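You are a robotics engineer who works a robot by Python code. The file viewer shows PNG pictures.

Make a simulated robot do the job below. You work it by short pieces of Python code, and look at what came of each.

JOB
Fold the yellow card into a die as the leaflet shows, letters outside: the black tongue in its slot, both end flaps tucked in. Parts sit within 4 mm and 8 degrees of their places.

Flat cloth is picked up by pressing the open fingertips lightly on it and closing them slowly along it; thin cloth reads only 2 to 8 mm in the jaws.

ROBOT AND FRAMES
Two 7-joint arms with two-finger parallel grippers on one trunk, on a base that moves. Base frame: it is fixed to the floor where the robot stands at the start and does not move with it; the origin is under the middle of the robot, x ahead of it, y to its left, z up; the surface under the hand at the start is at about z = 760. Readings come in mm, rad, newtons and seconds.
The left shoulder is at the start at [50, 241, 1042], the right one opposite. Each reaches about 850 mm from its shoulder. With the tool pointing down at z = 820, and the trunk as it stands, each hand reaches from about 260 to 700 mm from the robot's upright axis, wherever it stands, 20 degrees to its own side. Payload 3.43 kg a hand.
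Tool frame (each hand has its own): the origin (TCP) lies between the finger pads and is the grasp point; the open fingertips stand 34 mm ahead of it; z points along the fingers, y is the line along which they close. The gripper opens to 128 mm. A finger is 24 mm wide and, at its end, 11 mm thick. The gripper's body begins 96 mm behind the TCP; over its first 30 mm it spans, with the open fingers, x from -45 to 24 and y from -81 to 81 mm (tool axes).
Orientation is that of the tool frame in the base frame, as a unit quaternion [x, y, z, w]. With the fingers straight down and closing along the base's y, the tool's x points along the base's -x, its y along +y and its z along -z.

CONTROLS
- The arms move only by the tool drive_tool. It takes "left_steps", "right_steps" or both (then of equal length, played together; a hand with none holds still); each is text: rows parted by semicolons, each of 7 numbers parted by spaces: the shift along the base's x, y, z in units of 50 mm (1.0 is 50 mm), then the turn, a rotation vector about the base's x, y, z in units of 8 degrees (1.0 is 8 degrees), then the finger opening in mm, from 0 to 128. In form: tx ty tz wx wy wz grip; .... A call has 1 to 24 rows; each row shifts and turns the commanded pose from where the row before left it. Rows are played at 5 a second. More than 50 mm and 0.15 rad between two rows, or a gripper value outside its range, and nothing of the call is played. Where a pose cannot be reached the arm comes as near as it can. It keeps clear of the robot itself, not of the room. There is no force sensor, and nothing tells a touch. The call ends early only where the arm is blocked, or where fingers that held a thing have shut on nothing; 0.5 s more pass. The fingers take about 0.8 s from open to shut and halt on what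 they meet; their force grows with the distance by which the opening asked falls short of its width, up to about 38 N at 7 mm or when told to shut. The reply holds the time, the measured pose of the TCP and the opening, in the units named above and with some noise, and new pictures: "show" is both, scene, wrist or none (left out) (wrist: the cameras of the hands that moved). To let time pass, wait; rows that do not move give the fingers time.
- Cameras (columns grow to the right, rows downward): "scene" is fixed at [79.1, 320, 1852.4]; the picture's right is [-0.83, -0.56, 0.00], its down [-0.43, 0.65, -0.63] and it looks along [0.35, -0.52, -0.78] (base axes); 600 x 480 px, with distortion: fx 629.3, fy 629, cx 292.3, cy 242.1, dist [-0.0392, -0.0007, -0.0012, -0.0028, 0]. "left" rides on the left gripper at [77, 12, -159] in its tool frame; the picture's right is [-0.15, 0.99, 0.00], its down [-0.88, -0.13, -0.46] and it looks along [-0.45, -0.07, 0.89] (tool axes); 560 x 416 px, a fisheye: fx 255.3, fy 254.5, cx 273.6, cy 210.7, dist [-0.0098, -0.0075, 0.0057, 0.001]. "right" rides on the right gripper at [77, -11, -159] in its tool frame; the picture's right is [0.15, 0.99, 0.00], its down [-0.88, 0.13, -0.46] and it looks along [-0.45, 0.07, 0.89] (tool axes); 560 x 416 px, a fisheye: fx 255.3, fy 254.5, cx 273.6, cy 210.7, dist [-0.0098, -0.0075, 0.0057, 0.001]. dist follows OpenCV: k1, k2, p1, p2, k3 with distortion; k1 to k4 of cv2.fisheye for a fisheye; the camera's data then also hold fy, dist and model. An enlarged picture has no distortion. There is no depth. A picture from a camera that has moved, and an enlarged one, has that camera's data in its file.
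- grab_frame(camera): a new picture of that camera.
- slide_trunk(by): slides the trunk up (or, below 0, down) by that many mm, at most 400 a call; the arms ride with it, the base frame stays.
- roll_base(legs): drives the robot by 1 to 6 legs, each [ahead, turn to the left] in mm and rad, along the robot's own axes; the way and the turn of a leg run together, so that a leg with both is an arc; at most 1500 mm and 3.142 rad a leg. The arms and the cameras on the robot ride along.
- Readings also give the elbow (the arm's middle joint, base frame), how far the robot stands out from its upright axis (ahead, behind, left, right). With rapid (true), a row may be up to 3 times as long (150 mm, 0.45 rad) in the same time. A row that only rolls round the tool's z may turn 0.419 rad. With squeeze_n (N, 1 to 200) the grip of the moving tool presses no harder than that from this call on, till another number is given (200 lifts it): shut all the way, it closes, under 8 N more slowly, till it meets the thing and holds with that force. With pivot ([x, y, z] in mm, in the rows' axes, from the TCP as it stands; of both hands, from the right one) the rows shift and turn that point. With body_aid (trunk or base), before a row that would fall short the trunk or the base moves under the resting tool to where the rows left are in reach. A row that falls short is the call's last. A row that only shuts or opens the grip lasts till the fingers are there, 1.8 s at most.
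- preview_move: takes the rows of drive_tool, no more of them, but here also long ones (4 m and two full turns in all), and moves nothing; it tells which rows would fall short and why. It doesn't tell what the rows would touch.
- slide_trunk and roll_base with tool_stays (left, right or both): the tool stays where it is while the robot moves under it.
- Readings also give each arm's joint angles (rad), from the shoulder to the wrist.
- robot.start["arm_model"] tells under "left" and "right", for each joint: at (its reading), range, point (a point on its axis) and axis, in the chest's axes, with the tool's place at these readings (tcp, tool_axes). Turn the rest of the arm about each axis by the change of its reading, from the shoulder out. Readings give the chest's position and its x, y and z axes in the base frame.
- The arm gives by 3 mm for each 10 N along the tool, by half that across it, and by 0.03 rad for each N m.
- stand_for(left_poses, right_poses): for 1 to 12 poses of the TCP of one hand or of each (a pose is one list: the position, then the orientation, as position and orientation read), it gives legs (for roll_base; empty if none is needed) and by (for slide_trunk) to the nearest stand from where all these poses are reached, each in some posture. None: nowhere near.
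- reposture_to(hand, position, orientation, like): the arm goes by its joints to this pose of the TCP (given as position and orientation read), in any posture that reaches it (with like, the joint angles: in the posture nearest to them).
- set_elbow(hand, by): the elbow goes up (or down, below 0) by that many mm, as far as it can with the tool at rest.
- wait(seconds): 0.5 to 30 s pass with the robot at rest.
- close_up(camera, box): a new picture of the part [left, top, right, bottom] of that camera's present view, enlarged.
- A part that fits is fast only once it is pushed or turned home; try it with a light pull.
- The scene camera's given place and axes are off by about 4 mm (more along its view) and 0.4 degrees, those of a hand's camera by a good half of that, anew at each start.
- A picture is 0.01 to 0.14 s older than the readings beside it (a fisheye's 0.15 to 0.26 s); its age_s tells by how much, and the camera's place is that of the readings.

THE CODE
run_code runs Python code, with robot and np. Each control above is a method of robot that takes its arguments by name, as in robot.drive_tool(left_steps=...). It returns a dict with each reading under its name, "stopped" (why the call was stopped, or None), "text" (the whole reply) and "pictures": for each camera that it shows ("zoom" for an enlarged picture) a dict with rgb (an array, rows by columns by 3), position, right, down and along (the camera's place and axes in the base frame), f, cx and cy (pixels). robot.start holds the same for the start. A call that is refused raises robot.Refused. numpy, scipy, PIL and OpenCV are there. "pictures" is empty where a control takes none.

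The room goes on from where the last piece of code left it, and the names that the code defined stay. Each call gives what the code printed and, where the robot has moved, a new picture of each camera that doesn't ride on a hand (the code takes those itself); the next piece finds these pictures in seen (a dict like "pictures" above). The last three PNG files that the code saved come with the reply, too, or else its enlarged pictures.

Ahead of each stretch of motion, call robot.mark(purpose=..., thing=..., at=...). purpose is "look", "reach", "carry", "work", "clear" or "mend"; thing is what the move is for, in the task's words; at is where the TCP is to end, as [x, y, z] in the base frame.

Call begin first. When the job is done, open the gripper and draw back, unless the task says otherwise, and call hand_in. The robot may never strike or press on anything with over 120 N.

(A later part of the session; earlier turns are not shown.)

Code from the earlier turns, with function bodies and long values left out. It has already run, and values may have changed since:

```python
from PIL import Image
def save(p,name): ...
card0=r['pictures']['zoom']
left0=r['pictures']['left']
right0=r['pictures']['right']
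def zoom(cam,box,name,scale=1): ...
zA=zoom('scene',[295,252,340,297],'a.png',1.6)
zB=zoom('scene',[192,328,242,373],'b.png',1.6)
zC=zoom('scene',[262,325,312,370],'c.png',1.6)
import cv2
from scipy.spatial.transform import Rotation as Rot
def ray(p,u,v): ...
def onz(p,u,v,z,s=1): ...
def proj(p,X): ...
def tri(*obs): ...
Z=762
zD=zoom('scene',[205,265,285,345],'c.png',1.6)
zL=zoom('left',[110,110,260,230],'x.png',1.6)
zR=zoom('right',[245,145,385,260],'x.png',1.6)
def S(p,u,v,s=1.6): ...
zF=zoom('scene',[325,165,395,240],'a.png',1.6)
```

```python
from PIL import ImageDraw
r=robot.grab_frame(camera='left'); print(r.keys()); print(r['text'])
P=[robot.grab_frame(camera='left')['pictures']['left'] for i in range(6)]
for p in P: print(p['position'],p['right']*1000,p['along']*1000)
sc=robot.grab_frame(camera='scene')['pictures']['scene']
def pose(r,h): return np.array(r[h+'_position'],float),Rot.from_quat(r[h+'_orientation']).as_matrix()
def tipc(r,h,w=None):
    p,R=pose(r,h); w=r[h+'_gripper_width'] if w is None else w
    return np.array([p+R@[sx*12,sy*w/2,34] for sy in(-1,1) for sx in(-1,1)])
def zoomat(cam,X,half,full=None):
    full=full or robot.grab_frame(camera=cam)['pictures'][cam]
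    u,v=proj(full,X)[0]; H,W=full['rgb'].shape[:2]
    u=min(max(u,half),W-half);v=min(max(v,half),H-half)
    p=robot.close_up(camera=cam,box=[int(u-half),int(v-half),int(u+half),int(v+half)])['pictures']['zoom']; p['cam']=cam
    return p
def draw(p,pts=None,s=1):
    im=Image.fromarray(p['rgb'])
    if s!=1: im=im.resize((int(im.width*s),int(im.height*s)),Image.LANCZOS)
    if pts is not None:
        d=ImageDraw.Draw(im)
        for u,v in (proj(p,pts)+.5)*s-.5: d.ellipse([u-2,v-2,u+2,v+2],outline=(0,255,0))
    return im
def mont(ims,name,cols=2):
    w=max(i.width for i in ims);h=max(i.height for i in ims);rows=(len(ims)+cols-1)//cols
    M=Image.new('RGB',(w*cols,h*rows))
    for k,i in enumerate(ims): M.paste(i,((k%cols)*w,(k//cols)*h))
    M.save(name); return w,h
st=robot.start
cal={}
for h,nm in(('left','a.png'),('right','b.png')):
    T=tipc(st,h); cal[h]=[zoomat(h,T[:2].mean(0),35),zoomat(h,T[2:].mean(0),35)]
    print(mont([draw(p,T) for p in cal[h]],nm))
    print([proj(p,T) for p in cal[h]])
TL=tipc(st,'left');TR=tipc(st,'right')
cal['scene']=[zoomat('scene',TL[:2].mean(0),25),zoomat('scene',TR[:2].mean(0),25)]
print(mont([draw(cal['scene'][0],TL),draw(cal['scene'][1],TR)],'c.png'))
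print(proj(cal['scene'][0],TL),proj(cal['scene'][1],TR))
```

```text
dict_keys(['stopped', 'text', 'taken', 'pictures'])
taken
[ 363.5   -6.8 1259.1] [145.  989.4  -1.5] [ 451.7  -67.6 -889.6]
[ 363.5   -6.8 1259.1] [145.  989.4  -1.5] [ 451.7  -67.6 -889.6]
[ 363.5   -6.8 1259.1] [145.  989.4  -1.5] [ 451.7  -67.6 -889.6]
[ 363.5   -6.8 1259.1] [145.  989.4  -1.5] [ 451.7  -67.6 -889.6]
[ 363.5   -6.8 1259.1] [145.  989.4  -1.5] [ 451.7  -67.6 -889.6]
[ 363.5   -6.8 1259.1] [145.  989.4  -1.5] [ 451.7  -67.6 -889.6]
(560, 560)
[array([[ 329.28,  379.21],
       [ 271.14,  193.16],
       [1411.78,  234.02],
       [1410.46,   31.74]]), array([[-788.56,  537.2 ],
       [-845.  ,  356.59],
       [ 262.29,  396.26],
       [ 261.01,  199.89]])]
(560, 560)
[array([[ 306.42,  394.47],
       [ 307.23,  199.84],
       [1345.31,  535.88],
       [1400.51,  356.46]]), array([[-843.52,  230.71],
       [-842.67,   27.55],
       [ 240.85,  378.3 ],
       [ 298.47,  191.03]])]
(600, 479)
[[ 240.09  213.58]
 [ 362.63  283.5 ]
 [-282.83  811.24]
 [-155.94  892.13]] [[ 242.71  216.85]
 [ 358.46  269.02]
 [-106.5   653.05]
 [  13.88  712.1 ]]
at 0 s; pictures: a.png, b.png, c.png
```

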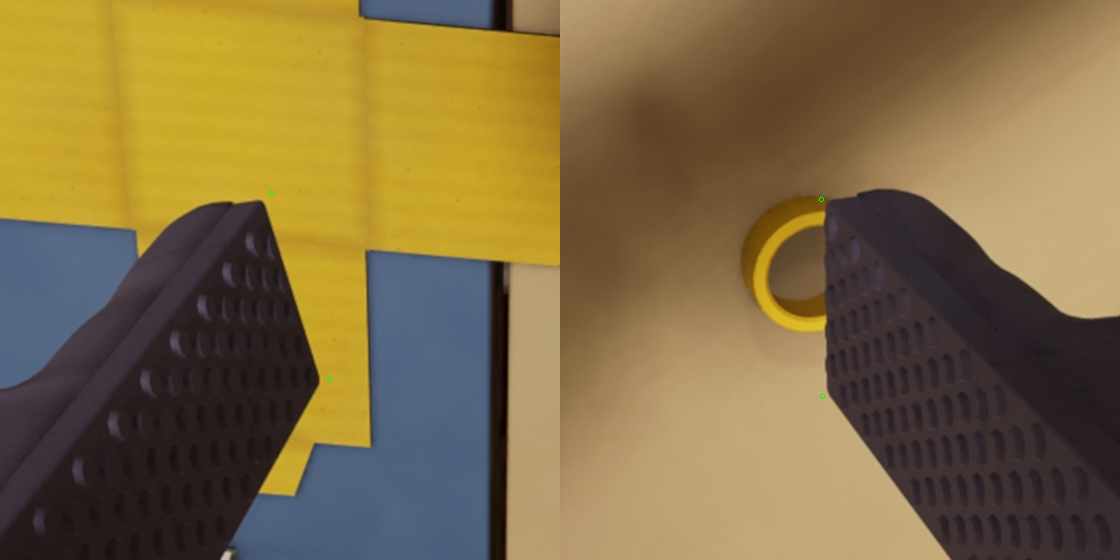

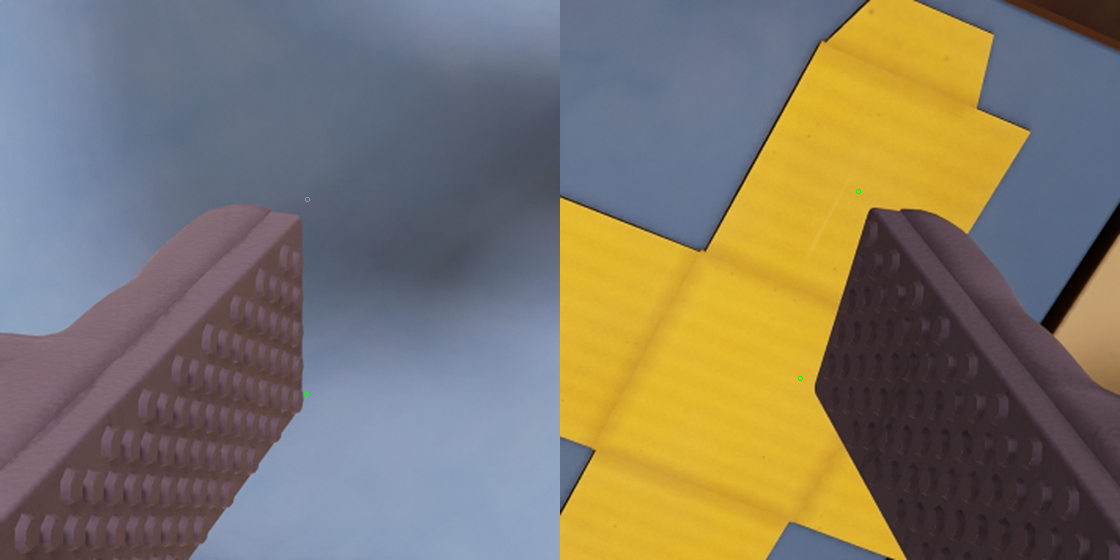

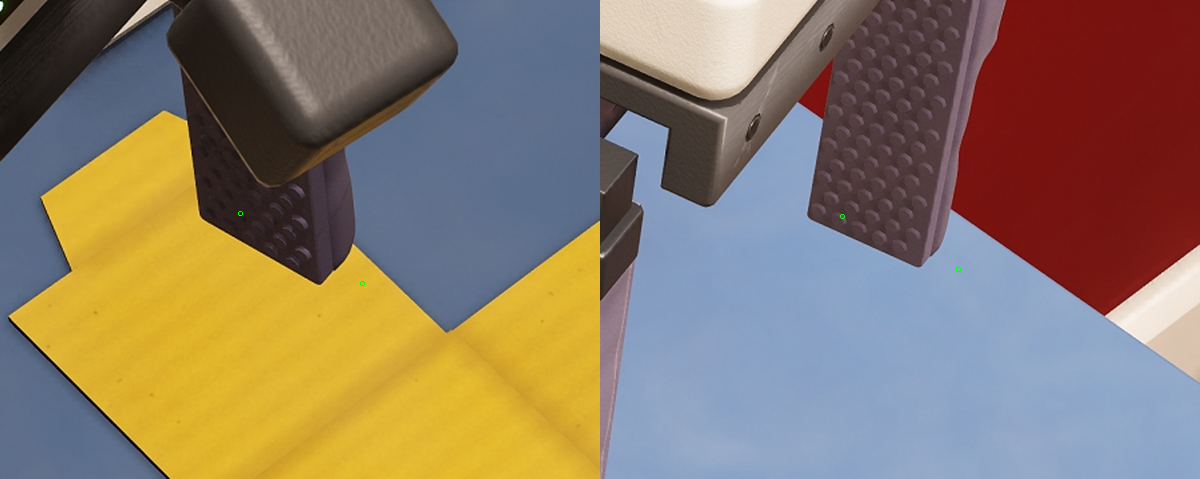

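```python
from scipy.optimize import least_squares
for z in (zA,zB,zC,zD,card0,zF,sc): z['cam']='scene'
zL['cam']='left';zR['cam']='right'
CAMS=['scene','left','right']
corr={c:np.zeros(6) for c in CAMS}
def fix(p,c=None):
    if p.get('fixed'): return p
    c=(c or corr)[p['cam']]
    M=np.stack([p['right'],p['down'],p['along']],1)
    U,_,Vt=np.linalg.svd(M);M=U@Vt
    M2=M@Rot.from_rotvec(np.radians(c[3:])).as_matrix()
    q=dict(p);q['position']=np.array(p['position'])+M@c[:3];q['right'],q['down'],q['along']=M2.T;q['fixed']=True;q['raw']=p
    return q
# tip obs: (pic,u,v,reading,hand,sx,sy)
TO=[(cal['left'][0],320,383,st,'left',-1,-1),(cal['left'][0],263,200,st,'left',1,-1),(cal['left'][1],269,394,st,'left',-1,1),(cal['left'][1],267,199,st,'left',1,1),
(cal['right'][0],301,408,st,'right',-1,-1),(cal['right'][0],302,215,st,'right',1,-1),(cal['right'][1],254,390,st,'right',-1,1),(cal['right'][1],311,207,st,'right',1,1),
(cal['scene'][0],200,217,st,'left',-1,-1),(cal['scene'][0],320,286,st,'left',1,-1),(cal['scene'][1],207,217,st,'right',-1,-1),(cal['scene'][1],321,268,st,'right',1,-1)]
PO={'lidF':[S(zA,287,186),S(zL,173,566),S(zR,64,423)],'lidN':[S(zA,672,519),S(zL,139,408),S(zR,136,248)],
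'nS':[S(zC,299,657),S(zL,637,290),S(zR,777,294),(cal['right'][1],470,132)],'nfK':[S(zC,798,460),S(zL,483,222),S(zR,656,175)],
'fS':[S(zD,151,316),S(zL,649,736),S(zR,496,747),(cal['left'][0],371,447)],
'sfF':[S(zB,173,288),S(zL,834,614)],'sfN':[S(zB,504,642),S(zL,839,481)]}
FLAT=set(PO)
def BA(verbose=True):
    global corr,PTS,tipoff,ZC
    names=list(PO)
    X0=np.concatenate([tri(*[(fix(p),u,v) for p,u,v in PO[n]])[0] for n in names])
    x0=np.concatenate([np.concatenate([corr[c] for c in CAMS]),[0.7,0,761],X0])
    def res(x):
        c={k:x[6*i:6*i+6] for i,k in enumerate(CAMS)};out=[]
        out+=list(c['scene']/[4,4,6,.4,.4,.4])+list(c['left']/[2,2,3,.23,.23,.23])+list(c['right']/[2,2,3,.23,.23,.23])+[(x[18]-.6)/.4,x[19]/.5]
        for p,u,v,r,h,sx,sy in TO:
            t,R=pose(r,h);X=t+R@[sx*11.9,sy*(r[h+'_gripper_width']/2+x[18]),34+x[19]]
            o,d=ray(fix(p.get('raw',p),c),u,v);out+=list(np.cross(d,X-o)/(0.15 if p['cam']==h else 0.5))
        for i,n in enumerate(names):
            X=x[21+3*i:24+3*i]
            for p,u,v in PO[n]:
                o,d=ray(fix(p.get('raw',p),c),u,v);out+=list(np.cross(d,X-o)/(0.2 if p['cam']=='scene' else 0.3+0.001*np.linalg.norm(X-o)))
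            if n in FLAT: out.append((X[2]-x[20])/.2)
        return np.array(out)
    s=least_squares(res,x0);x=s.x
    corr={k:x[6*i:6*i+6] for i,k in enumerate(CAMS)};tipoff=x[18:20];ZC=x[20]
    PTS={n:x[21+3*i:24+3*i] for i,n in enumerate(names)}
    sd=np.sqrt(np.diag(np.linalg.inv(s.jac.T@s.jac)))
    if verbose: print(corr,tipoff,'Z',ZC,'+-',sd[20],'rms',np.sqrt(np.mean(s.fun**2)),'max',np.abs(s.fun).max());print(PTS)
BA()
def W(p,u,v,s=1.6,z=None): return onz(fix(p),u,v,ZC if z is None else z,s)
a=(W(zA,287,186)+W(zA,672,519))/2;b=(W(zB,260,184)+W(zB,635,581))/2
ey=(b-a)/np.linalg.norm(b-a);ex=np.array([ey[1],-ey[0],0]);ez=np.array([0,0,1.])
m=(W(zC,299,657)+W(zC,734,311))/2
O=a+ey*((m-a)@ey);RC=np.stack([ex,ey,ez],1)
print(O,np.degrees(np.arctan2(ex[1],ex[0])))
def toC(X): return (np.array(X)-O)@RC
for n,p,pts in [('lid',zA,[(287,186),(398,282),(361,311),(369,317),(406,289),(474,282),(561,357),(550,414),(513,442),(521,449),(558,420),(672,519),(419,327),(502,399)]),
 ('slot',zB,[(260,184),(277,207),(173,288),(504,642),(609,562),(635,581),(332,325),(309,343),(464,507),(487,489)]),
 ('near',zC,[(299,657),(414,566),(578,643),(798,460),(729,317),(734,311)]),('D',zD,[(151,316),(214,269),(183,197),(305,110),(344,513),(589,331),(808,536),(562,731),(836,152)])]:
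    print(n)
    for q in pts: print(q,toC(W(p,*q))[:2])
print('thick',proj(fix(zA),[W(zA,672,519),W(zA,672,519)-[0,0,1]])*1.6)
print('edge',toC(W(zC,560,760)),toC(W(zC,955,437)),'gap',toC(W(zB,820,452)),toC(W(zB,858,420)))
print('leaflet',toC(W(zF,2,412)),toC(W(zF,375,160)),toC(W(zD,248,48)))
print('pipe',toC(W(card0,110,450,1,775)),toC(W(card0,20,420,1,775)),toC(W(sc,128,350,1,775)))
```

```text
{'scene': array([ 2.92, -0.31,  2.68,  0.03,  0.23,  0.06]), 'left': array([-0.02,  0.05, -0.17,  0.06,  0.03,  0.22]), 'right': array([-0.76, -1.52,  0.17,  0.03,  0.07,  0.14])} [ 0.97 -0.05] Z 762.0293783623716 +- 1.9602075997882944 rms 0.2836698196162868 max 0.9737257300037072
{'lidF': array([ 500.94, -380.8 ,  762.03]), 'lidN': array([ 433.19, -363.86,  762.03]), 'nS': array([ 417.64, -145.46,  762.03]), 'nfK': array([ 384.08, -197.93,  762.02]), 'fS': array([ 616.52, -194.82,  762.03]), 'sfF': array([567.37, -95.06, 762.03]), 'sfN': array([507.47, -80.3 , 762.03])}
[ 509.08 -202.51  762.03] -13.89108311724982
lid
(287, 186) [  34.91 -175.02]
(398, 282) [  14.44 -174.97]
(361, 311) [  14.31 -168.39]
(369, 317) [  12.95 -168.49]
(406, 289) [  12.96 -174.95]
(474, 282) [   7.96 -182.05]
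(561, 357) [  -7.83 -182.  ]
(550, 414) [ -13.2  -174.84]
(513, 442) [ -13.16 -168.43]
(521, 449) [ -14.6  -168.42]
(558, 420) [ -14.54 -174.93]
(672, 519) [ -34.91 -174.84]
(419, 327) [   7.57 -172.06]
(502, 399) [  -7.49 -172.01]
slot
(260, 184) [ 34.91 102.44]
(277, 207) [ 31.14 102.85]
(173, 288) [ 30.77 118.3 ]
(504, 642) [-30.89 118.27]
(609, 562) [-31.03 103.18]
(635, 581) [-34.91 102.51]
(332, 325) [ 14.47 107.68]
(309, 343) [ 14.4  111.09]
(464, 507) [-14.37 111.02]
(487, 489) [-14.33 107.65]
near
(299, 657) [-102.5    33.42]
(414, 566) [-102.75   16.08]
(578, 643) [-122.57    8.89]
(798, 460) [-122.46  -25.56]
(729, 317) [-103.49  -32.45]
(734, 311) [-103.31  -33.42]
D
(151, 316) [102.42  33.25]
(214, 269) [102.86  15.57]
(183, 197) [122.45   8.76]
(305, 110) [122.68 -25.79]
(344, 513) [35.44 33.88]
(589, 331) [ 35.42 -34.21]
(808, 536) [-35.03 -34.7 ]
(562, 731) [-35.68  33.88]
(836, 152) [  34.5  -105.25]
thick [[671.7  518.7 ]
 [671.31 523.33]]
edge [-131.98   20.29    0.  ] [-132.5   -40.92    0.  ] gap [-36.4   76.53   0.  ] [-36.16  70.68   0.  ]
leaflet [ 145.71 -302.26    0.  ] [ 144.1  -422.67    0.  ] [144.62 -27.09   0.  ]
pipe [-50.01 141.48  12.97] [ -2.01 166.97  12.97] [106.96 229.38  12.97]
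at 0 s; pictures: none, as the robot has not moved
```

```python
ZT=760.4
O[2]=ZT
def C(x,y,z=0): return O+RC@np.array([x,y,z],float)
def ori(az,tilt,roll=0):
    a,t=np.radians([az,tilt])
    z=-np.array([np.sin(t)*np.cos(a),np.sin(t)*np.sin(a),np.cos(t)])
    x=np.array([-np.cos(t)*np.cos(a),-np.cos(t)*np.sin(a),np.sin(t)])
    return RC@np.stack([x,np.cross(z,x),z],1)@Rot.from_euler('z',roll,degrees=True).as_matrix()
def PZ(pt,R,g,tp=(0,0,34)):
    return (C(*pt)-R@np.array(tp,float),R,float(g))
cmd={h:(*pose(st,h),128.) for h in('left','right')}
last=st
def rv(R1,R0): return Rot.from_matrix(R1@R0.T).as_rotvec()
def lerp(a,b,s): return (a[0]+(b[0]-a[0])*s,Rot.from_rotvec(rv(b[1],a[1])*s).as_matrix()@a[1],a[2]+(b[2]-a[2])*s)
def rows(h,path,start=None):
    a=start or cmd[h];out=[]
    for b in path:
        d=(b[0]-a[0])/50;w=np.degrees(rv(b[1],a[1]))/8
        out.append(' '.join('%.5f'%v for v in(*d,*w))+' %.1f'%b[2]);a=b
    return '; '.join(out)
def cost(a,b,v,w): return max(np.linalg.norm(b[0]-a[0])/v,np.linalg.norm(rv(b[1],a[1]))/w,1e-3)
def flow(h,wps,n=None,v=35,w=0.12,start=None,ease=True):
    P=[start or cmd[h]]+list(wps);c=np.cumsum([0]+[cost(a,b,v,w) for a,b in zip(P,P[1:])])
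    n=n or max(1,int(np.ceil(c[-1])));out=[]
    for k in range(1,n+1):
        s=k/n
        if ease: s=s-0.2*np.sin(2*np.pi*s)/(2*np.pi)
        s*=c[-1];i=min(np.searchsorted(c,s-1e-9)-1,len(P)-2);i=max(i,0)
        out.append(lerp(P[i],P[i+1],(s-c[i])/(c[i+1]-c[i])))
    return out
def pad(L,R):
    if L and R:
        n=max(len(L),len(R));L=L+[L[-1]]*(n-len(L));R=R+[R[-1]]*(n-len(R))
    return L,R
def prev(L=None,R=None):
    L,R=pad(L,R);k={}
    if L:k['left_steps']=rows('left',L)
    if R:k['right_steps']=rows('right',R)
    r=robot.preview_move(**k);print(r['text']);return r
def rep(r=None):
    r=r or last
    for h in('left','right'):
        p,R=pose(r,h)
        print(h,'tip',toC(p+R@[0,0,34]),'err',(p+R@[0,0,34]-cmd[h][0]-cmd[h][1]@[0,0,34])@RC,'rot',np.degrees(rv(R,cmd[h][1]))@RC,'g',r[h+'_gripper_width'],'q',np.array(r[h+'_joint angles']))
def play(L=None,R=None,quiet=False,**kw):
    global last
    L,R=pad(L,R);n=len(L or R);m=int(np.ceil(n/np.ceil(n/24)))
    for i in range(0,n,m):
        k=dict(kw)
        if L:k['left_steps']=rows('left',L[i:i+m])
        if R:k['right_steps']=rows('right',R[i:i+m])
        last=r=robot.drive_tool(**k)
        if L:cmd['left']=L[i:i+m][-1]
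        if R:cmd['right']=R[i:i+m][-1]
        if r['stopped']: print('STOPPED',r['text']);rep();raise RuntimeError('stopped')
    if not quiet: rep()
    return r
def mark(purpose,thing,P): robot.mark(purpose=purpose,thing=thing,at=[round(float(v),1) for v in P[0]])
FR=(12,0,34);BK=(-12,0,34)
L1=PZ((0,121,45),ori(90,-2),0,FR);R1=PZ((0,62,25),ori(-115,55),0,BK)
r=prev([L1,PZ((0,121,0),ori(90,-2),0,FR),PZ((0,92,8),ori(90,-2),0,FR)],[R1,PZ((0,62,0),ori(-115,55),0,BK)])
print(r)
pL=zoomat('left',C(-10,160,15),35);pS=zoomat('scene',C(-10,160,15),35)
G=[C(x,y,15) for x in(-60,-40,-20,0,20) for y in(130,140,150,160)]
mont([draw(fix(pL),G),draw(fix(pS),G)],'a.png')
z=zoomat('scene',C(-35,-175,1),12);draw(z,None,1).crop((240,180,360,300)).resize((840,840),Image.BICUBIC).save('b.png');print(z['f'])
```

```text
left hand would fall short: row 3 (row 3: the arm would meet the robot's body; short by 20.0 mm and 0.0 rad; no clear posture reaches the last pose from here; it does with the base 100.0 mm ahead and 0.0 to the left; it does with the tool turned by [-0.07, -0.262, -0.017] rad about the base axes; with body_aid the robot looks for a place from which the rows are in reach)
{'stopped': None, 'text': "left hand would fall short: row 3 (row 3: the arm would meet the robot's body; short by 20.0 mm and 0.0 rad; no clear posture reaches the last pose from here; it does with the base 100.0 mm ahead and 0.0 to the left; it does with the tool turned by [-0.07, -0.262, -0.017] rad about the base axes; with body_aid the robot looks for a place from which the rows are in reach)", 'left hand would fall short': "row 3 (row 3: the arm would meet the robot's body; short by 20.0 mm and 0.0 rad; no clear posture reaches the last pose from here; it does with the base 100.0 mm ahead and 0.0 to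 the left; it does with the tool turned by [-0.07, -0.262, -0.017] rad about the base axes; with body_aid the robot looks for a place from which the rows are in reach)", 'pictures': {}}
9565.7
at 0 s; pictures: scene, a.png, b.png
```

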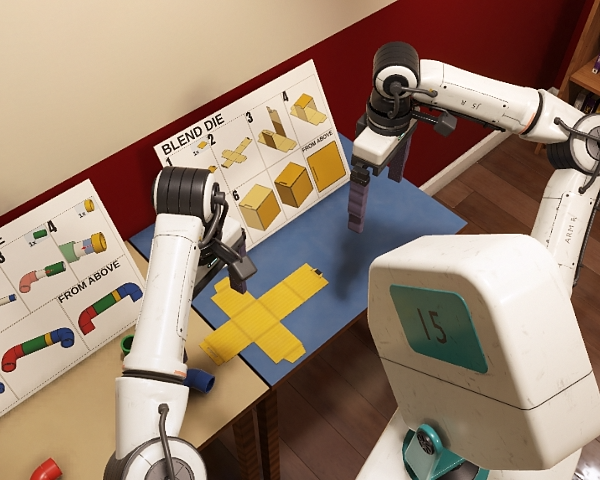

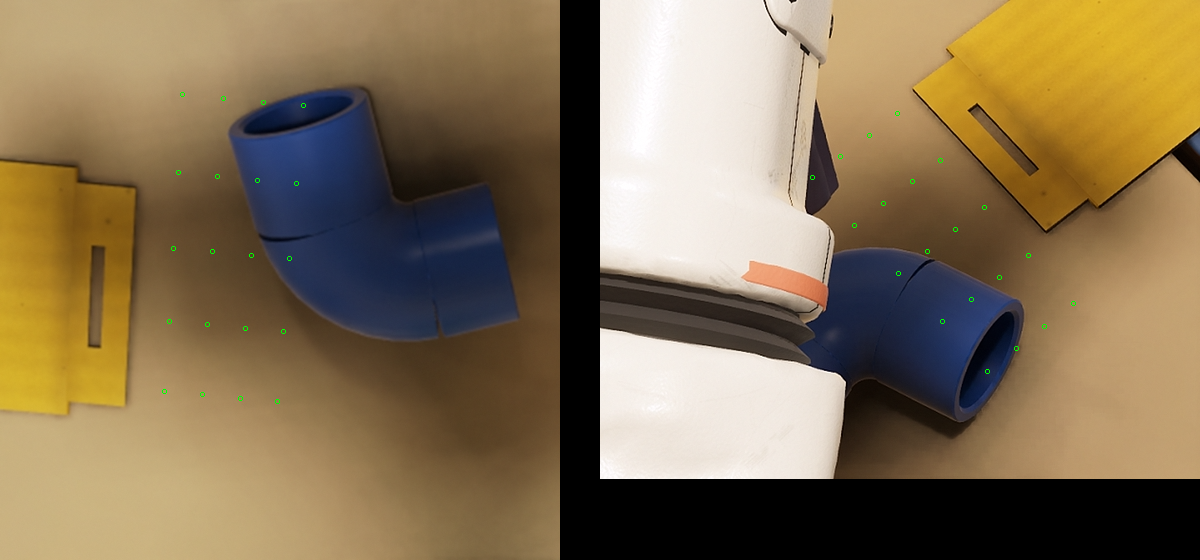

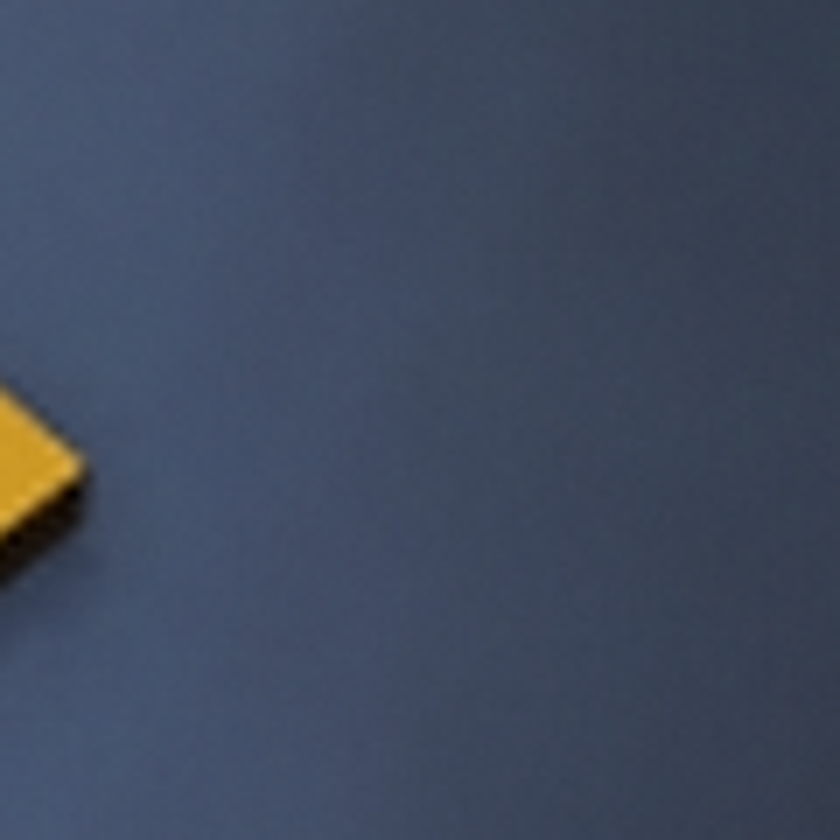

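```python
def pv(L=None,R=None):
    L,R=pad(L,R);k={}
    if L:k['left_steps']=rows('left',L)
    if R:k['right_steps']=rows('right',R)
    return robot.preview_move(**k)['text']
for az,t,y in [(-115,55,50),(-115,60,55),(-130,50,55),(-130,55,55),(-140,50,55),(-150,50,55),(-90,60,55),(-90,65,55)]:
    print(az,t,y,pv([L1,PZ((0,121,0),ori(90,-2),0,FR),PZ((0,92,8),ori(90,-2),0,FR),PZ((0,20,8),ori(90,-2),0,FR)],[PZ((0,y,25),ori(az,t),0,BK),PZ((0,y,0),ori(az,t),0,BK)])[:150])
print('tongue')
for az,t,y in [(90,55,-118),(90,60,-120),(115,55,-120),(130,50,-120),(130,55,-120),(140,50,-120)]:
    print(az,t,y,pv([L1,PZ((0,y,25),ori(az,t),0,BK),PZ((0,y,0),ori(az,t),0,BK)],[PZ((0,-185,60),ori(-90,-2),0,FR),PZ((0,-185,0),ori(-90,-2),0,FR),PZ((0,-158,8),ori(-90,-2),0,FR),PZ((0,-90,8),ori(-90,-2),0,FR)])[:150])
```

```text
-115 55 50 left hand would fall short: row 3, 4 (row 3: the arm would meet the robot's body; short by 20.0 mm and 0.0 rad; no clear posture reaches the last pose
-115 60 55 left hand would fall short: row 3, 4 (row 3: the arm would meet the robot's body; short by 20.0 mm and 0.0 rad; no clear posture reaches the last pose
-130 50 55 left hand would fall short: row 3, 4 (row 3: the arm would meet the robot's body; short by 19.0 mm and 0.0 rad; no clear posture reaches the last pose
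-130 55 55 left hand would fall short: row 3, 4 (row 3: the arm would meet the robot's body; short by 19.0 mm and 0.0 rad; no clear posture reaches the last pose
-140 50 55 left hand would fall short: row 3, 4 (row 3: the arm would meet the robot's body; short by 19.0 mm and 0.0 rad; no clear posture reaches the last pose
-150 50 55 left hand would fall short: row 3, 4 (row 3: the arm would meet the robot's body; short by 20.0 mm and 0.0 rad; no clear posture reaches the last pose
-90 60 55 left hand would fall short: row 3, 4 (row 3: the arm would meet the robot's body; short by 17.0 mm and 0.0 rad; no clear posture reaches the last pose
-90 65 55 left hand would fall short: row 3, 4 (row 3: the arm would meet the robot's body; short by 17.0 mm and 0.0 rad; no clear posture reaches the last pose
tongue
90 55 -118 left hand would fall short: row 2, 3, 4 (row 2: the arm would meet the robot's body; short by 35.0 mm and 0.157 rad; no clear posture reaches the last
90 60 -120 left hand would fall short: row 2, 3, 4 (row 2: the arm would meet the robot's body; short by 16.0 mm and 0.087 rad; the last pose is in reach with th
115 55 -120 every row is in reach
130 50 -120 every row is in reach
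130 55 -120 every row is in reach
140 50 -120 left hand would fall short: row 2 (row 2: the arm would meet the robot's body; short by 7.0 mm and 0.035 rad; another posture of the arm reaches the l
at 0 s; pictures: scene
```

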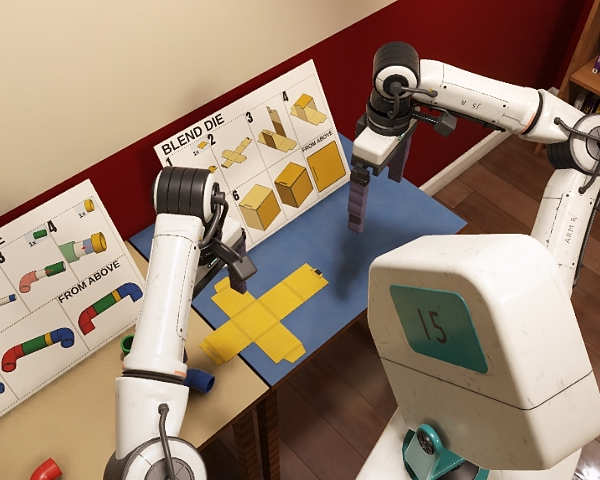

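```python
print(pv([L1,PZ((0,121,0),ori(90,-2),0,FR),PZ((0,92,8),ori(90,-2),0,FR)]))
print(pv([L1,PZ((0,121,0),ori(90,-2),0,FR),PZ((0,92,8),ori(90,-2),0,FR),PZ((0,20,8),ori(90,-2),0,FR)]))
print(pv(flow('left',[L1])))
print(pv(None,flow('right',[R1])))
for y in (40,20,0,-30,-60):
    print(y,pv([L1,PZ((0,121,0),ori(90,-2),0,FR),PZ((0,92,8),ori(90,-2),0,FR)],[PZ((0,y,25),ori(-115,55),0,BK),PZ((0,y,0),ori(-115,55),0,BK)])[:130])
```

```text
left hand would fall short: row 3 (row 3: the arm would meet the robot's body; short by 18.0 mm and 0.0 rad; no clear posture reaches the last pose from here; it does with the base 100.0 mm ahead and 0.0 to the left; it does with the tool turned by [-0.07, -0.262, -0.017] rad about the base axes; with body_aid the robot looks for a place from which the rows are in reach)
left hand would fall short: row 3, 4 (row 3: the arm would meet the robot's body; short by 18.0 mm and 0.0 rad; no clear posture reaches the last pose from here; it does with the tool turned by [-0.227, -0.14, 0.0] rad about the base axes; with body_aid the robot looks for a place from which the rows are in reach)
every row is in reach
every row is in reach
40 left hand would fall short: row 3 (row 3: the arm would meet the robot's body; short by 20.0 mm and 0.0 rad; no clear posture reac
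20 left hand would fall short: row 3 (row 3: the arm would meet the robot's body; short by 20.0 mm and 0.0 rad; no clear posture reac
0 left hand would fall short: row 3 (row 3: the arm would meet the robot's body; short by 20.0 mm and 0.0 rad; no clear posture reac
-30 left hand would fall short: row 3 (row 3: the arm would meet the robot's body; short by 20.0 mm and 0.0 rad; no clear posture reac
-60 left hand would fall short: row 3 (row 3: the arm would meet the robot's body; short by 20.0 mm and 0.0 rad; no clear posture reac
at 0 s; pictures: scene
```

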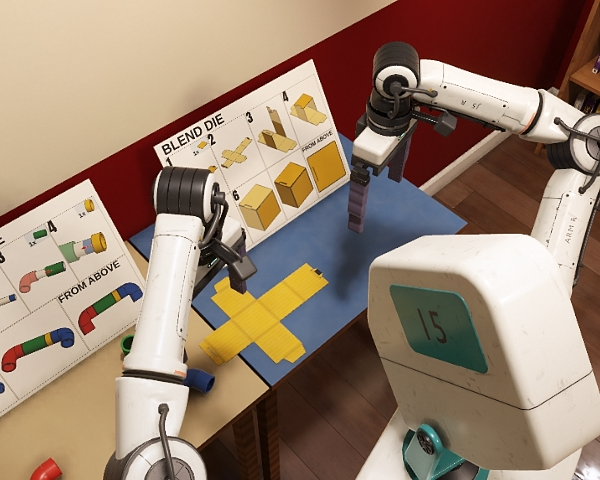

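```python
left0['cam']='left';right0['cam']='right'
print([np.linalg.norm(onz(left0,u,v,50)[:2]) for u,v in[(212,52),(243,50),(322,40)]],[np.linalg.norm(onz(right0,u,v,50)[:2]) for u,v in[(335,78),(320,40),(430,100)]])
Rz=Rot.from_euler('z',-0.37).as_matrix()
robot.mark(purpose='reach',thing='yellow card',at=list(Rz@cmd['left'][0]))
last=r=robot.roll_base(legs=[[0,-0.37]]);print(r['text'])
cmd={h:(*pose(r,h),128.) for h in('left','right')}
def grab(cam):
    p=robot.grab_frame(camera=cam)['pictures'][cam];p['cam']=cam;return p
mont([draw(grab('left')),draw(grab('right'))],'a.png')
```

```text
[np.float64(287.4266861256089), np.float64(187.151296907843), np.float64(284.59283264592005)] [np.float64(198.45565612085107), np.float64(203.2255003360448), np.float64(444.52410942722753)]
t: 1.9
left_position: [403.5, -177.0, 1099.7]
left_orientation: [0.184, 0.983, 0.0, 0.001]
left_gripper_width: 128.0
left_joint angles: [2.213, 0.01, -1.564, 1.011, -1.012, 1.904, -2.04]
left_elbow: [360.5, 101.3, 1225.9]
right_position: [199.0, -467.3, 1092.4]
right_orientation: [0.186, 0.982, 0.001, 0.0]
right_gripper_width: 127.8
right_joint angles: [-0.143, 2.229, 0.614, 1.684, -0.846, 1.838, -2.669]
right_elbow: [-86.2, -482.1, 1235.9]
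trunk travel left (down, up): [-213.0, 188.0]
robot x, y, heading: [0.7, 1.9, -0.376]
stands out: [486.0, 280.0, 293.0, 552.0]
chest position: [-0.6, -1.3, 1042.1]
chest axes: [[0.9312, -0.3646, 0.0], [0.3646, 0.9312, 0.0], [0.0, 0.0, 1.0]]
at 2 s; pictures: scene, a.png
```

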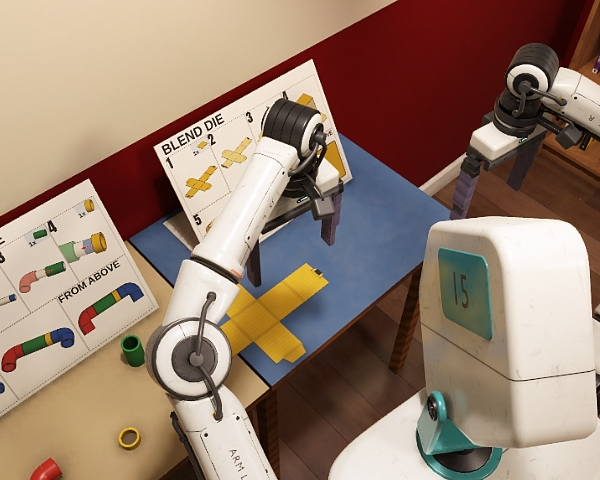

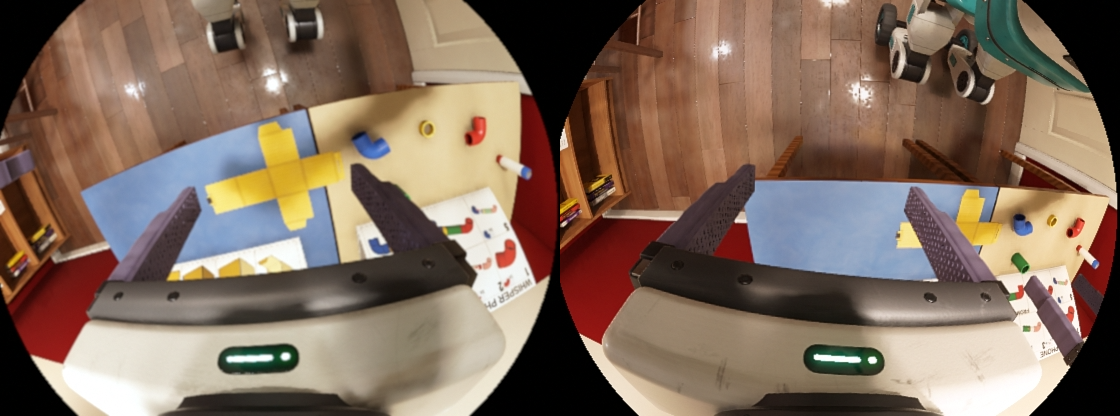

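```python
zoom('scene',[160,140,240,240],'a.png',1.4)
zL2=zoom('left',[195,110,350,240],'x.png');zL2['cam']='left'
zR2=zoom('right',[325,180,445,270],'x.png');zR2['cam']='right'
def subpix(p,X,win=6):
    g=p['rgb'].astype(np.float32);g=(g[...,0]+g[...,1])/2-g[...,2]
    uv=proj(fix(p),X).astype(np.float32).reshape(-1,1,2)
    return cv2.cornerSubPix(g,uv.copy(),(win,win),(-1,-1),(3,50,0.01))[:,0],uv[:,0]
XP=np.array(list(PTS.values()))
mont([draw(fix(zL2),XP,1.6),draw(fix(zR2),XP,1.6)],'b.png')
for az,t,y in [(-115,55,55),(-115,60,55),(-130,50,55),(-130,55,55),(-140,50,55),(-150,50,55),(-90,55,55),(-90,60,55),(-90,65,55)]:
    print(az,t,y,pv([L1,PZ((0,121,0),ori(90,-2),0,FR),PZ((0,92,8),ori(90,-2),0,FR),PZ((0,20,8),ori(90,-2),0,FR)],[PZ((0,y,25),ori(az,t),0,BK),PZ((0,y,0),ori(az,t),0,BK)])[:150])
print('tongue')
for az,t,y in [(90,55,-118),(90,60,-120),(115,55,-120),(130,50,-120),(130,55,-120),(140,50,-120)]:
    print(az,t,y,pv([L1,PZ((0,y,25),ori(az,t),0,BK),PZ((0,y,0),ori(az,t),0,BK)],[PZ((0,-185,60),ori(-90,-2),0,FR),PZ((0,-185,0),ori(-90,-2),0,FR),PZ((0,-158,8),ori(-90,-2),0,FR),PZ((0,-90,8),ori(-90,-2),0,FR)])[:150])
```

```text
-115 55 55 right hand would fall short: row 1, 2, 3, 4 (row 1: joint 1, 2 at its end (1 is at the shoulder); short by 68.0 mm and 0.262 rad; another posture of t
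-115 60 55 right hand would fall short: row 1, 2, 3, 4 (row 1: joint 1, 2 at its end (1 is at the shoulder); short by 65.0 mm and 0.244 rad; another posture of t
-130 50 55 right hand would fall short: row 1, 2, 3, 4 (row 1: joint 1, 2 at its end (1 is at the shoulder); short by 58.0 mm and 0.262 rad; another posture of t
-130 55 55 right hand would fall short: row 1, 2, 3, 4 (row 1: joint 1, 2 at its end (1 is at the shoulder); short by 50.0 mm and 0.209 rad; another posture of t
-140 50 55 right hand would fall short: row 1, 2, 3, 4 (row 1: joint 1, 2 at its end (1 is at the shoulder); short by 58.0 mm and 0.279 rad; another posture of t
-150 50 55 right hand would fall short: row 1, 2, 3, 4 (row 1: joint 1, 2 at its end (1 is at the shoulder); short by 66.0 mm and 0.314 rad; another posture of t
-90 55 55 right hand would fall short: row 1, 2, 3, 4 (row 1: joint 1, 2 at its end (1 is at the shoulder); short by 152.0 mm and 0.489 rad; another posture of 
-90 60 55 right hand would fall short: row 1, 2, 3, 4 (row 1: joint 1, 2 at its end (1 is at the shoulder); short by 152.0 mm and 0.506 rad; another posture of 
-90 65 55 right hand would fall short: row 1, 2, 3, 4 (row 1: joint 1, 2 at its end (1 is at the shoulder); short by 155.0 mm and 0.524 rad; another posture of 
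tongue
90 55 -118 right hand would fall short: row 1, 2, 3, 4 (row 1: joint 1, 2 at its end (1 is at the shoulder); short by 54.0 mm and 0.209 rad; another posture of t
90 60 -120 right hand would fall short: row 1, 2, 3, 4 (row 1: joint 1, 2 at its end (1 is at the shoulder); short by 54.0 mm and 0.209 rad; another posture of t
115 55 -120 right hand would fall short: row 1, 2, 3, 4 (row 1: joint 1, 2 at its end (1 is at the shoulder); short by 54.0 mm and 0.209 rad; another posture of t
130 50 -120 right hand would fall short: row 1, 2, 3, 4 (row 1: joint 1, 2 at its end (1 is at the shoulder); short by 54.0 mm and 0.209 rad; another posture of t
130 55 -120 right hand would fall short: row 1, 2, 3, 4 (row 1: joint 1, 2 at its end (1 is at the shoulder); short by 54.0 mm and 0.209 rad; another posture of t
140 50 -120 right hand would fall short: row 1, 2, 3, 4 (row 1: joint 1, 2 at its end (1 is at the shoulder); short by 54.0 mm and 0.209 rad; another posture of t
at 2 s; pictures: scene, a.png, x.png, b.png
```

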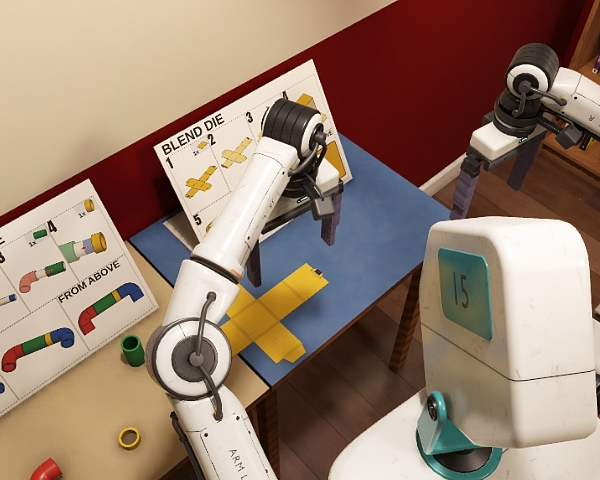

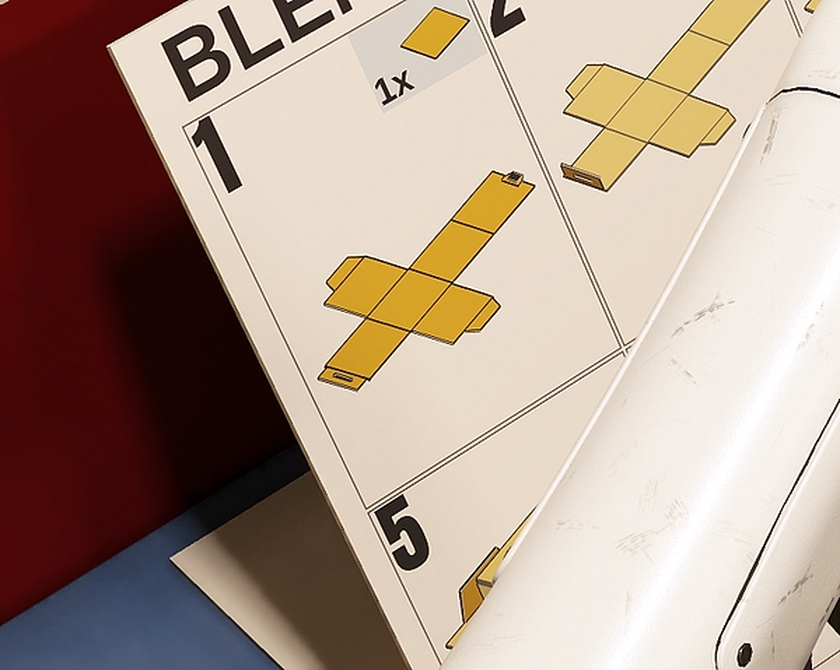

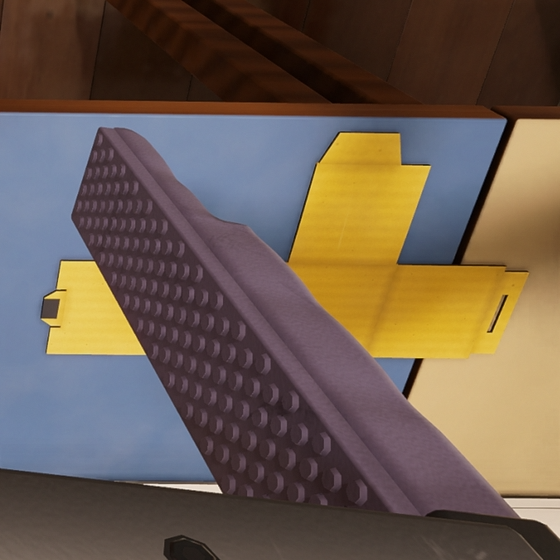

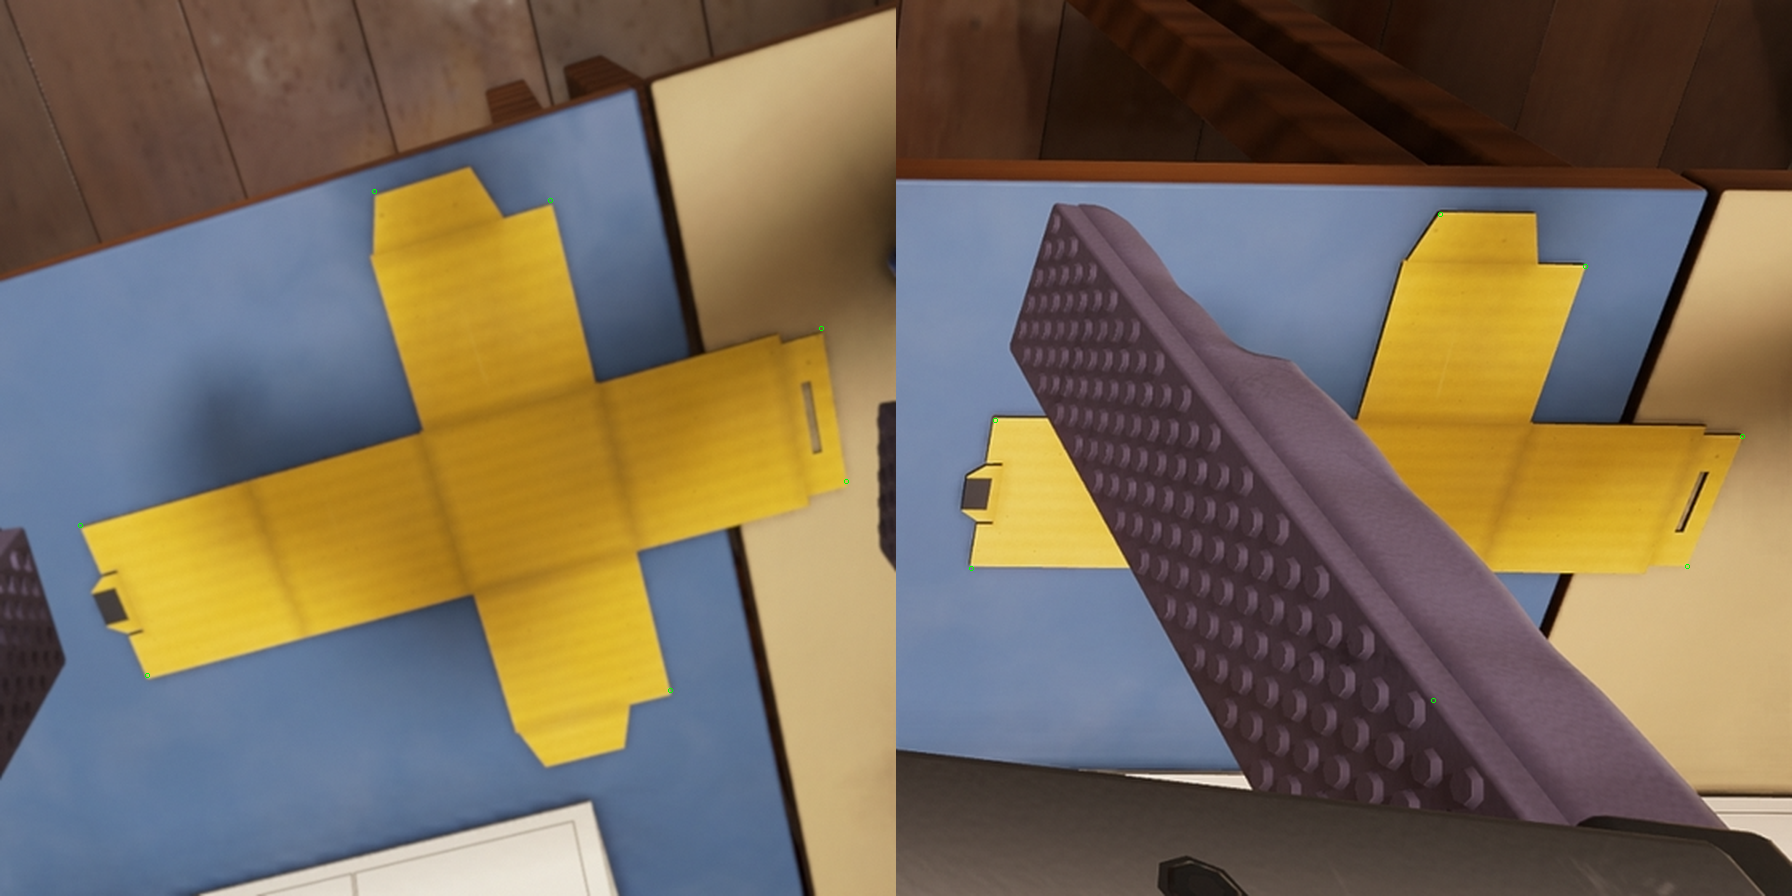

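```python
for n,q in {'lidF':(149,679),'lidN':(81,528),'nS':(552,205),'nfK':(376,195),'fS':(671,695),'sfF':(847,487),'sfN':(822,334)}.items(): PO[n].append(S(zL2,*q))
for n,q in {'lidF':(972,566),'lidN':(996,418),'nS':(1585,266),'nfK':(1441,213),'sfF':(1688,567),'sfN':(1743,436)}.items(): PO[n].append(S(zR2,q[0]-896,q[1]))
BA()
AM=robot.start['arm_model']
def fk(h,q,r=None,all=False):
    r=r or last;m=AM[h];R=np.eye(3);t=np.zeros(3);pts=[]
    for i in range(7):
        p=np.array(m['point'][i]);a=np.array(m['axis'][i]);a=a/np.linalg.norm(a)
        pts.append(R@p+t)
        Ri=Rot.from_rotvec(a*(q[i]-m['at'][i])).as_matrix()
        t=t+R@(p-Ri@p);R=R@Ri
    Cx=np.array(r['chest axes']).T;c=np.array(r['chest position'])
    P=c+Cx@(R@np.array(m['tcp'])+t);RR=Cx@R@np.array(m['tool_axes']).T
    return (P,RR,np.array([c+Cx@p for p in pts])) if all else (P,RR)
def ik(h,P,q0,wq=3):
    lo,hi=np.array(AM[h]['range']).T
    def f(q):
        p,R=fk(h,q);return np.concatenate([p-P[0],300*rv(R,P[1]),wq*(q-q0)])
    s=least_squares(f,np.clip(q0,lo+.06,hi-.06),bounds=(lo+.05,hi-.05));return s.x,np.linalg.norm(s.fun[:6])
for h in('left','right'): print(fk(h,last[h+'_joint angles'])[0],last[h+'_position'],np.degrees(rv(fk(h,last[h+'_joint angles'])[1],pose(last,h)[1])))
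for P in [R1,PZ((-10,30,80),ori(-115,55),0,BK),PZ((0,-185,0),ori(-90,-2),0,FR)]:
  for q0 in ([1.3,.6,1.3,1.5,0,.5,0],[1.3,.6,-1.3,1.5,0,.5,0],[1.8,.6,-1.6,1.5,-1,1,0]):
    q,e=ik('right',P,np.array(q0));print(q,round(e,1),toC(fk('right',q,all=True)[2][3]))
for P in [L1,PZ((0,-120,0),ori(115,55),0,BK)]:
    q,e=ik('left',P,np.array(last['left_joint angles']));print(q,round(e,1),toC(fk('left',q,all=True)[2][3]))
print(pv([L1,PZ((0,121,0),ori(90,-2),0,FR),PZ((0,92,8),ori(90,-2),0,FR),PZ((0,0,8),ori(90,-2),0,FR),PZ((0,-50,8),ori(90,-2),0,FR)]))
```

```text
{'scene': array([2.43, 0.7 , 3.6 , 0.09, 0.26, 0.09]), 'left': array([ 0.28,  0.39, -0.15,  0.16, -0.04,  0.14]), 'right': array([-0.59, -1.77,  0.07, -0.04,  0.02,  0.15])} [ 0.98 -0.07] Z 762.3244085474663 +- 1.5813223915792352 rms 0.3940876594049957 max 1.5232058113417777
{'lidF': array([ 501.01, -381.12,  762.33]), 'lidN': array([ 433.26, -364.14,  762.34]), 'nS': array([ 417.86, -145.84,  762.31]), 'nfK': array([ 384.27, -198.23,  762.32]), 'fS': array([ 616.56, -195.3 ,  762.33]), 'sfF': array([567.51, -95.59, 762.32]), 'sfN': array([507.63, -80.8 , 762.31])}
[ 403.27 -178.4  1100.35] [403.5, -177.0, 1099.7] [-0.03  0.07 -0.07]
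[ 198.58 -468.45 1092.52] [199.0, -467.3, 1092.4] [-0.11  0.02  0.1 ]
[ 0.82  0.39 -0.81  1.64 -1.88  1.06 -0.46] 0.1 [-316.77 -305.27   93.03]
[ 1.64  0.54 -1.96  1.64 -1.    0.3  -0.62] 0.1 [-270.01 -349.78  294.15]
[ 1.44  0.58 -1.69  1.64 -1.34  0.47 -0.43] 0.0 [-279.52 -359.57  245.02]
[ 0.89  0.47 -0.74  1.73 -1.79  1.16 -0.4 ] 0.1 [-315.28 -330.52  115.46]
[ 1.69  0.68 -1.84  1.73 -1.07  0.45 -0.53] 0.1 [-297.64 -383.09  305.52]
[ 1.53  0.7  -1.63  1.73 -1.27  0.57 -0.43] 0.0 [-300.7  -387.32  269.54]
[ 1.93 -0.35  2.52  0.96 -2.38 -1.24  1.17] 33.3 [-232.69 -114.48  369.72]
[ 1.86  0.41 -2.14  1.21 -1.18  1.28 -1.04] 0.1 [-258.89 -316.04  353.67]
[ 1.75  0.46 -1.94  1.21 -1.34  1.38 -1.  ] 0.1 [-259.85 -328.4   326.32]
[ 1.92  0.37 -2.02  1.37 -1.19  1.37 -0.56] 0.1 [-171.63  362.83  376.02]
[ 0.78  0.2  -0.89  1.6  -2.36  0.98 -0.05] 0.2 [-233.52  321.85   71.86]
every row is in reach
at 2 s; pictures: scene
```

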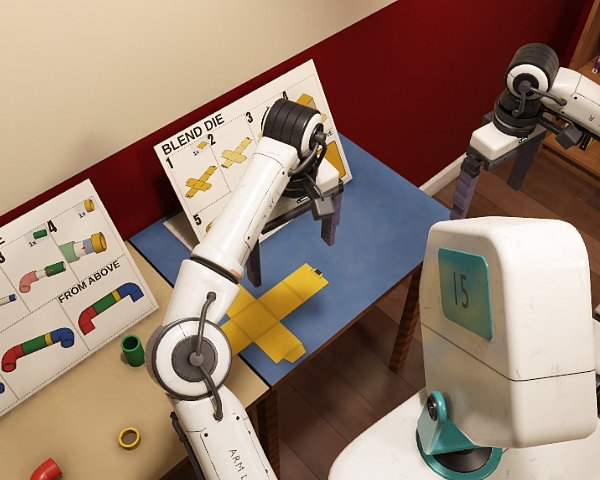

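```python
O=O+np.array([0.1,-0.4,0]);O[2]=760.3
L1=PZ((0,121,35),ori(90,-2),0,FR)
mark('reach','slot flap of the yellow card',L1)
play(flow('left',[L1]))
R0=PZ((-40,-50,110),ori(-120,45),0,BK)
qR,e=ik('right',R0,np.array([1.6,.8,-1.6,1.8,-1.1,.6,-.5]));print(qR,e)
q0=np.array(last['right_joint angles'])
for s in np.linspace(0,1,9):
    p,R,pts=fk('right',q0+(qR-q0)*s,all=True);print(toC(p),toC(pts[5]),toC(pts[3]))
pl=grab('left');zl=zoomat('left',C(0,105,0),50)
CP=np.array([C(x,y,2) for x,y in[(31,118.3),(-31,118.3),(35,102.5),(-35,102.5),(14.4,107.7),(-14.4,107.7),(14.4,111.1),(-14.4,111.1)]])
mont([draw(pl),draw(fix(zl),np.vstack([CP,tipc(last,'left')]))],'a.png')
zoom('scene',[185,185,265,260],'b.png',1.4);
```

```text
left tip [  0.42 132.05  35.52] err [ 0.42 -0.94  0.1 ] rot [ 0.04  0.01 -0.17] g 0.0 q [ 1.97  0.33 -2.14  1.37 -1.11  1.29 -0.58]
right tip [-237.81 -331.2   298.  ] err [-0.17 -0.15 -0.1 ] rot [0. 0. 0.] g 127.8 q [-0.14  2.23  0.61  1.68 -0.85  1.84 -2.67]
[ 1.75  0.86 -1.71  1.86 -1.26  0.77 -0.28] 0.030719859738564507
[-238.04 -332.98  332.05] [-237.88 -333.09  568.05] [-512.29 -414.44  475.6 ]
[-238.02 -385.21  303.12] [-273.94 -415.79  534.36] [-556.   -441.64  433.17]
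[-225.07 -410.75  259.83] [-292.18 -471.21  477.87] [-576.34 -462.59  379.67]
[-193.99 -403.1   213.8 ] [-283.47 -492.1   413.23] [-570.73 -476.5   325.46]
[-149.31 -361.83  177.61] [-250.36 -476.63  357.37] [-541.24 -482.64  281.06]
[-103.13 -293.17  157.82] [-205.37 -428.92  321.59] [-494.14 -480.38  255.06]
[ -68.3  -209.41  151.65] [-164.38 -358.7   307.16] [-438.67 -469.38  252.58]
[ -51.11 -127.02  149.6 ] [-138.88 -279.88  306.55] [-385.12 -449.61  274.48]
[-47.77 -63.48 142.52] [-131.19 -208.01  309.42] [-343.   -421.41  317.51]
at 5 s; pictures: scene, a.png, b.png
```

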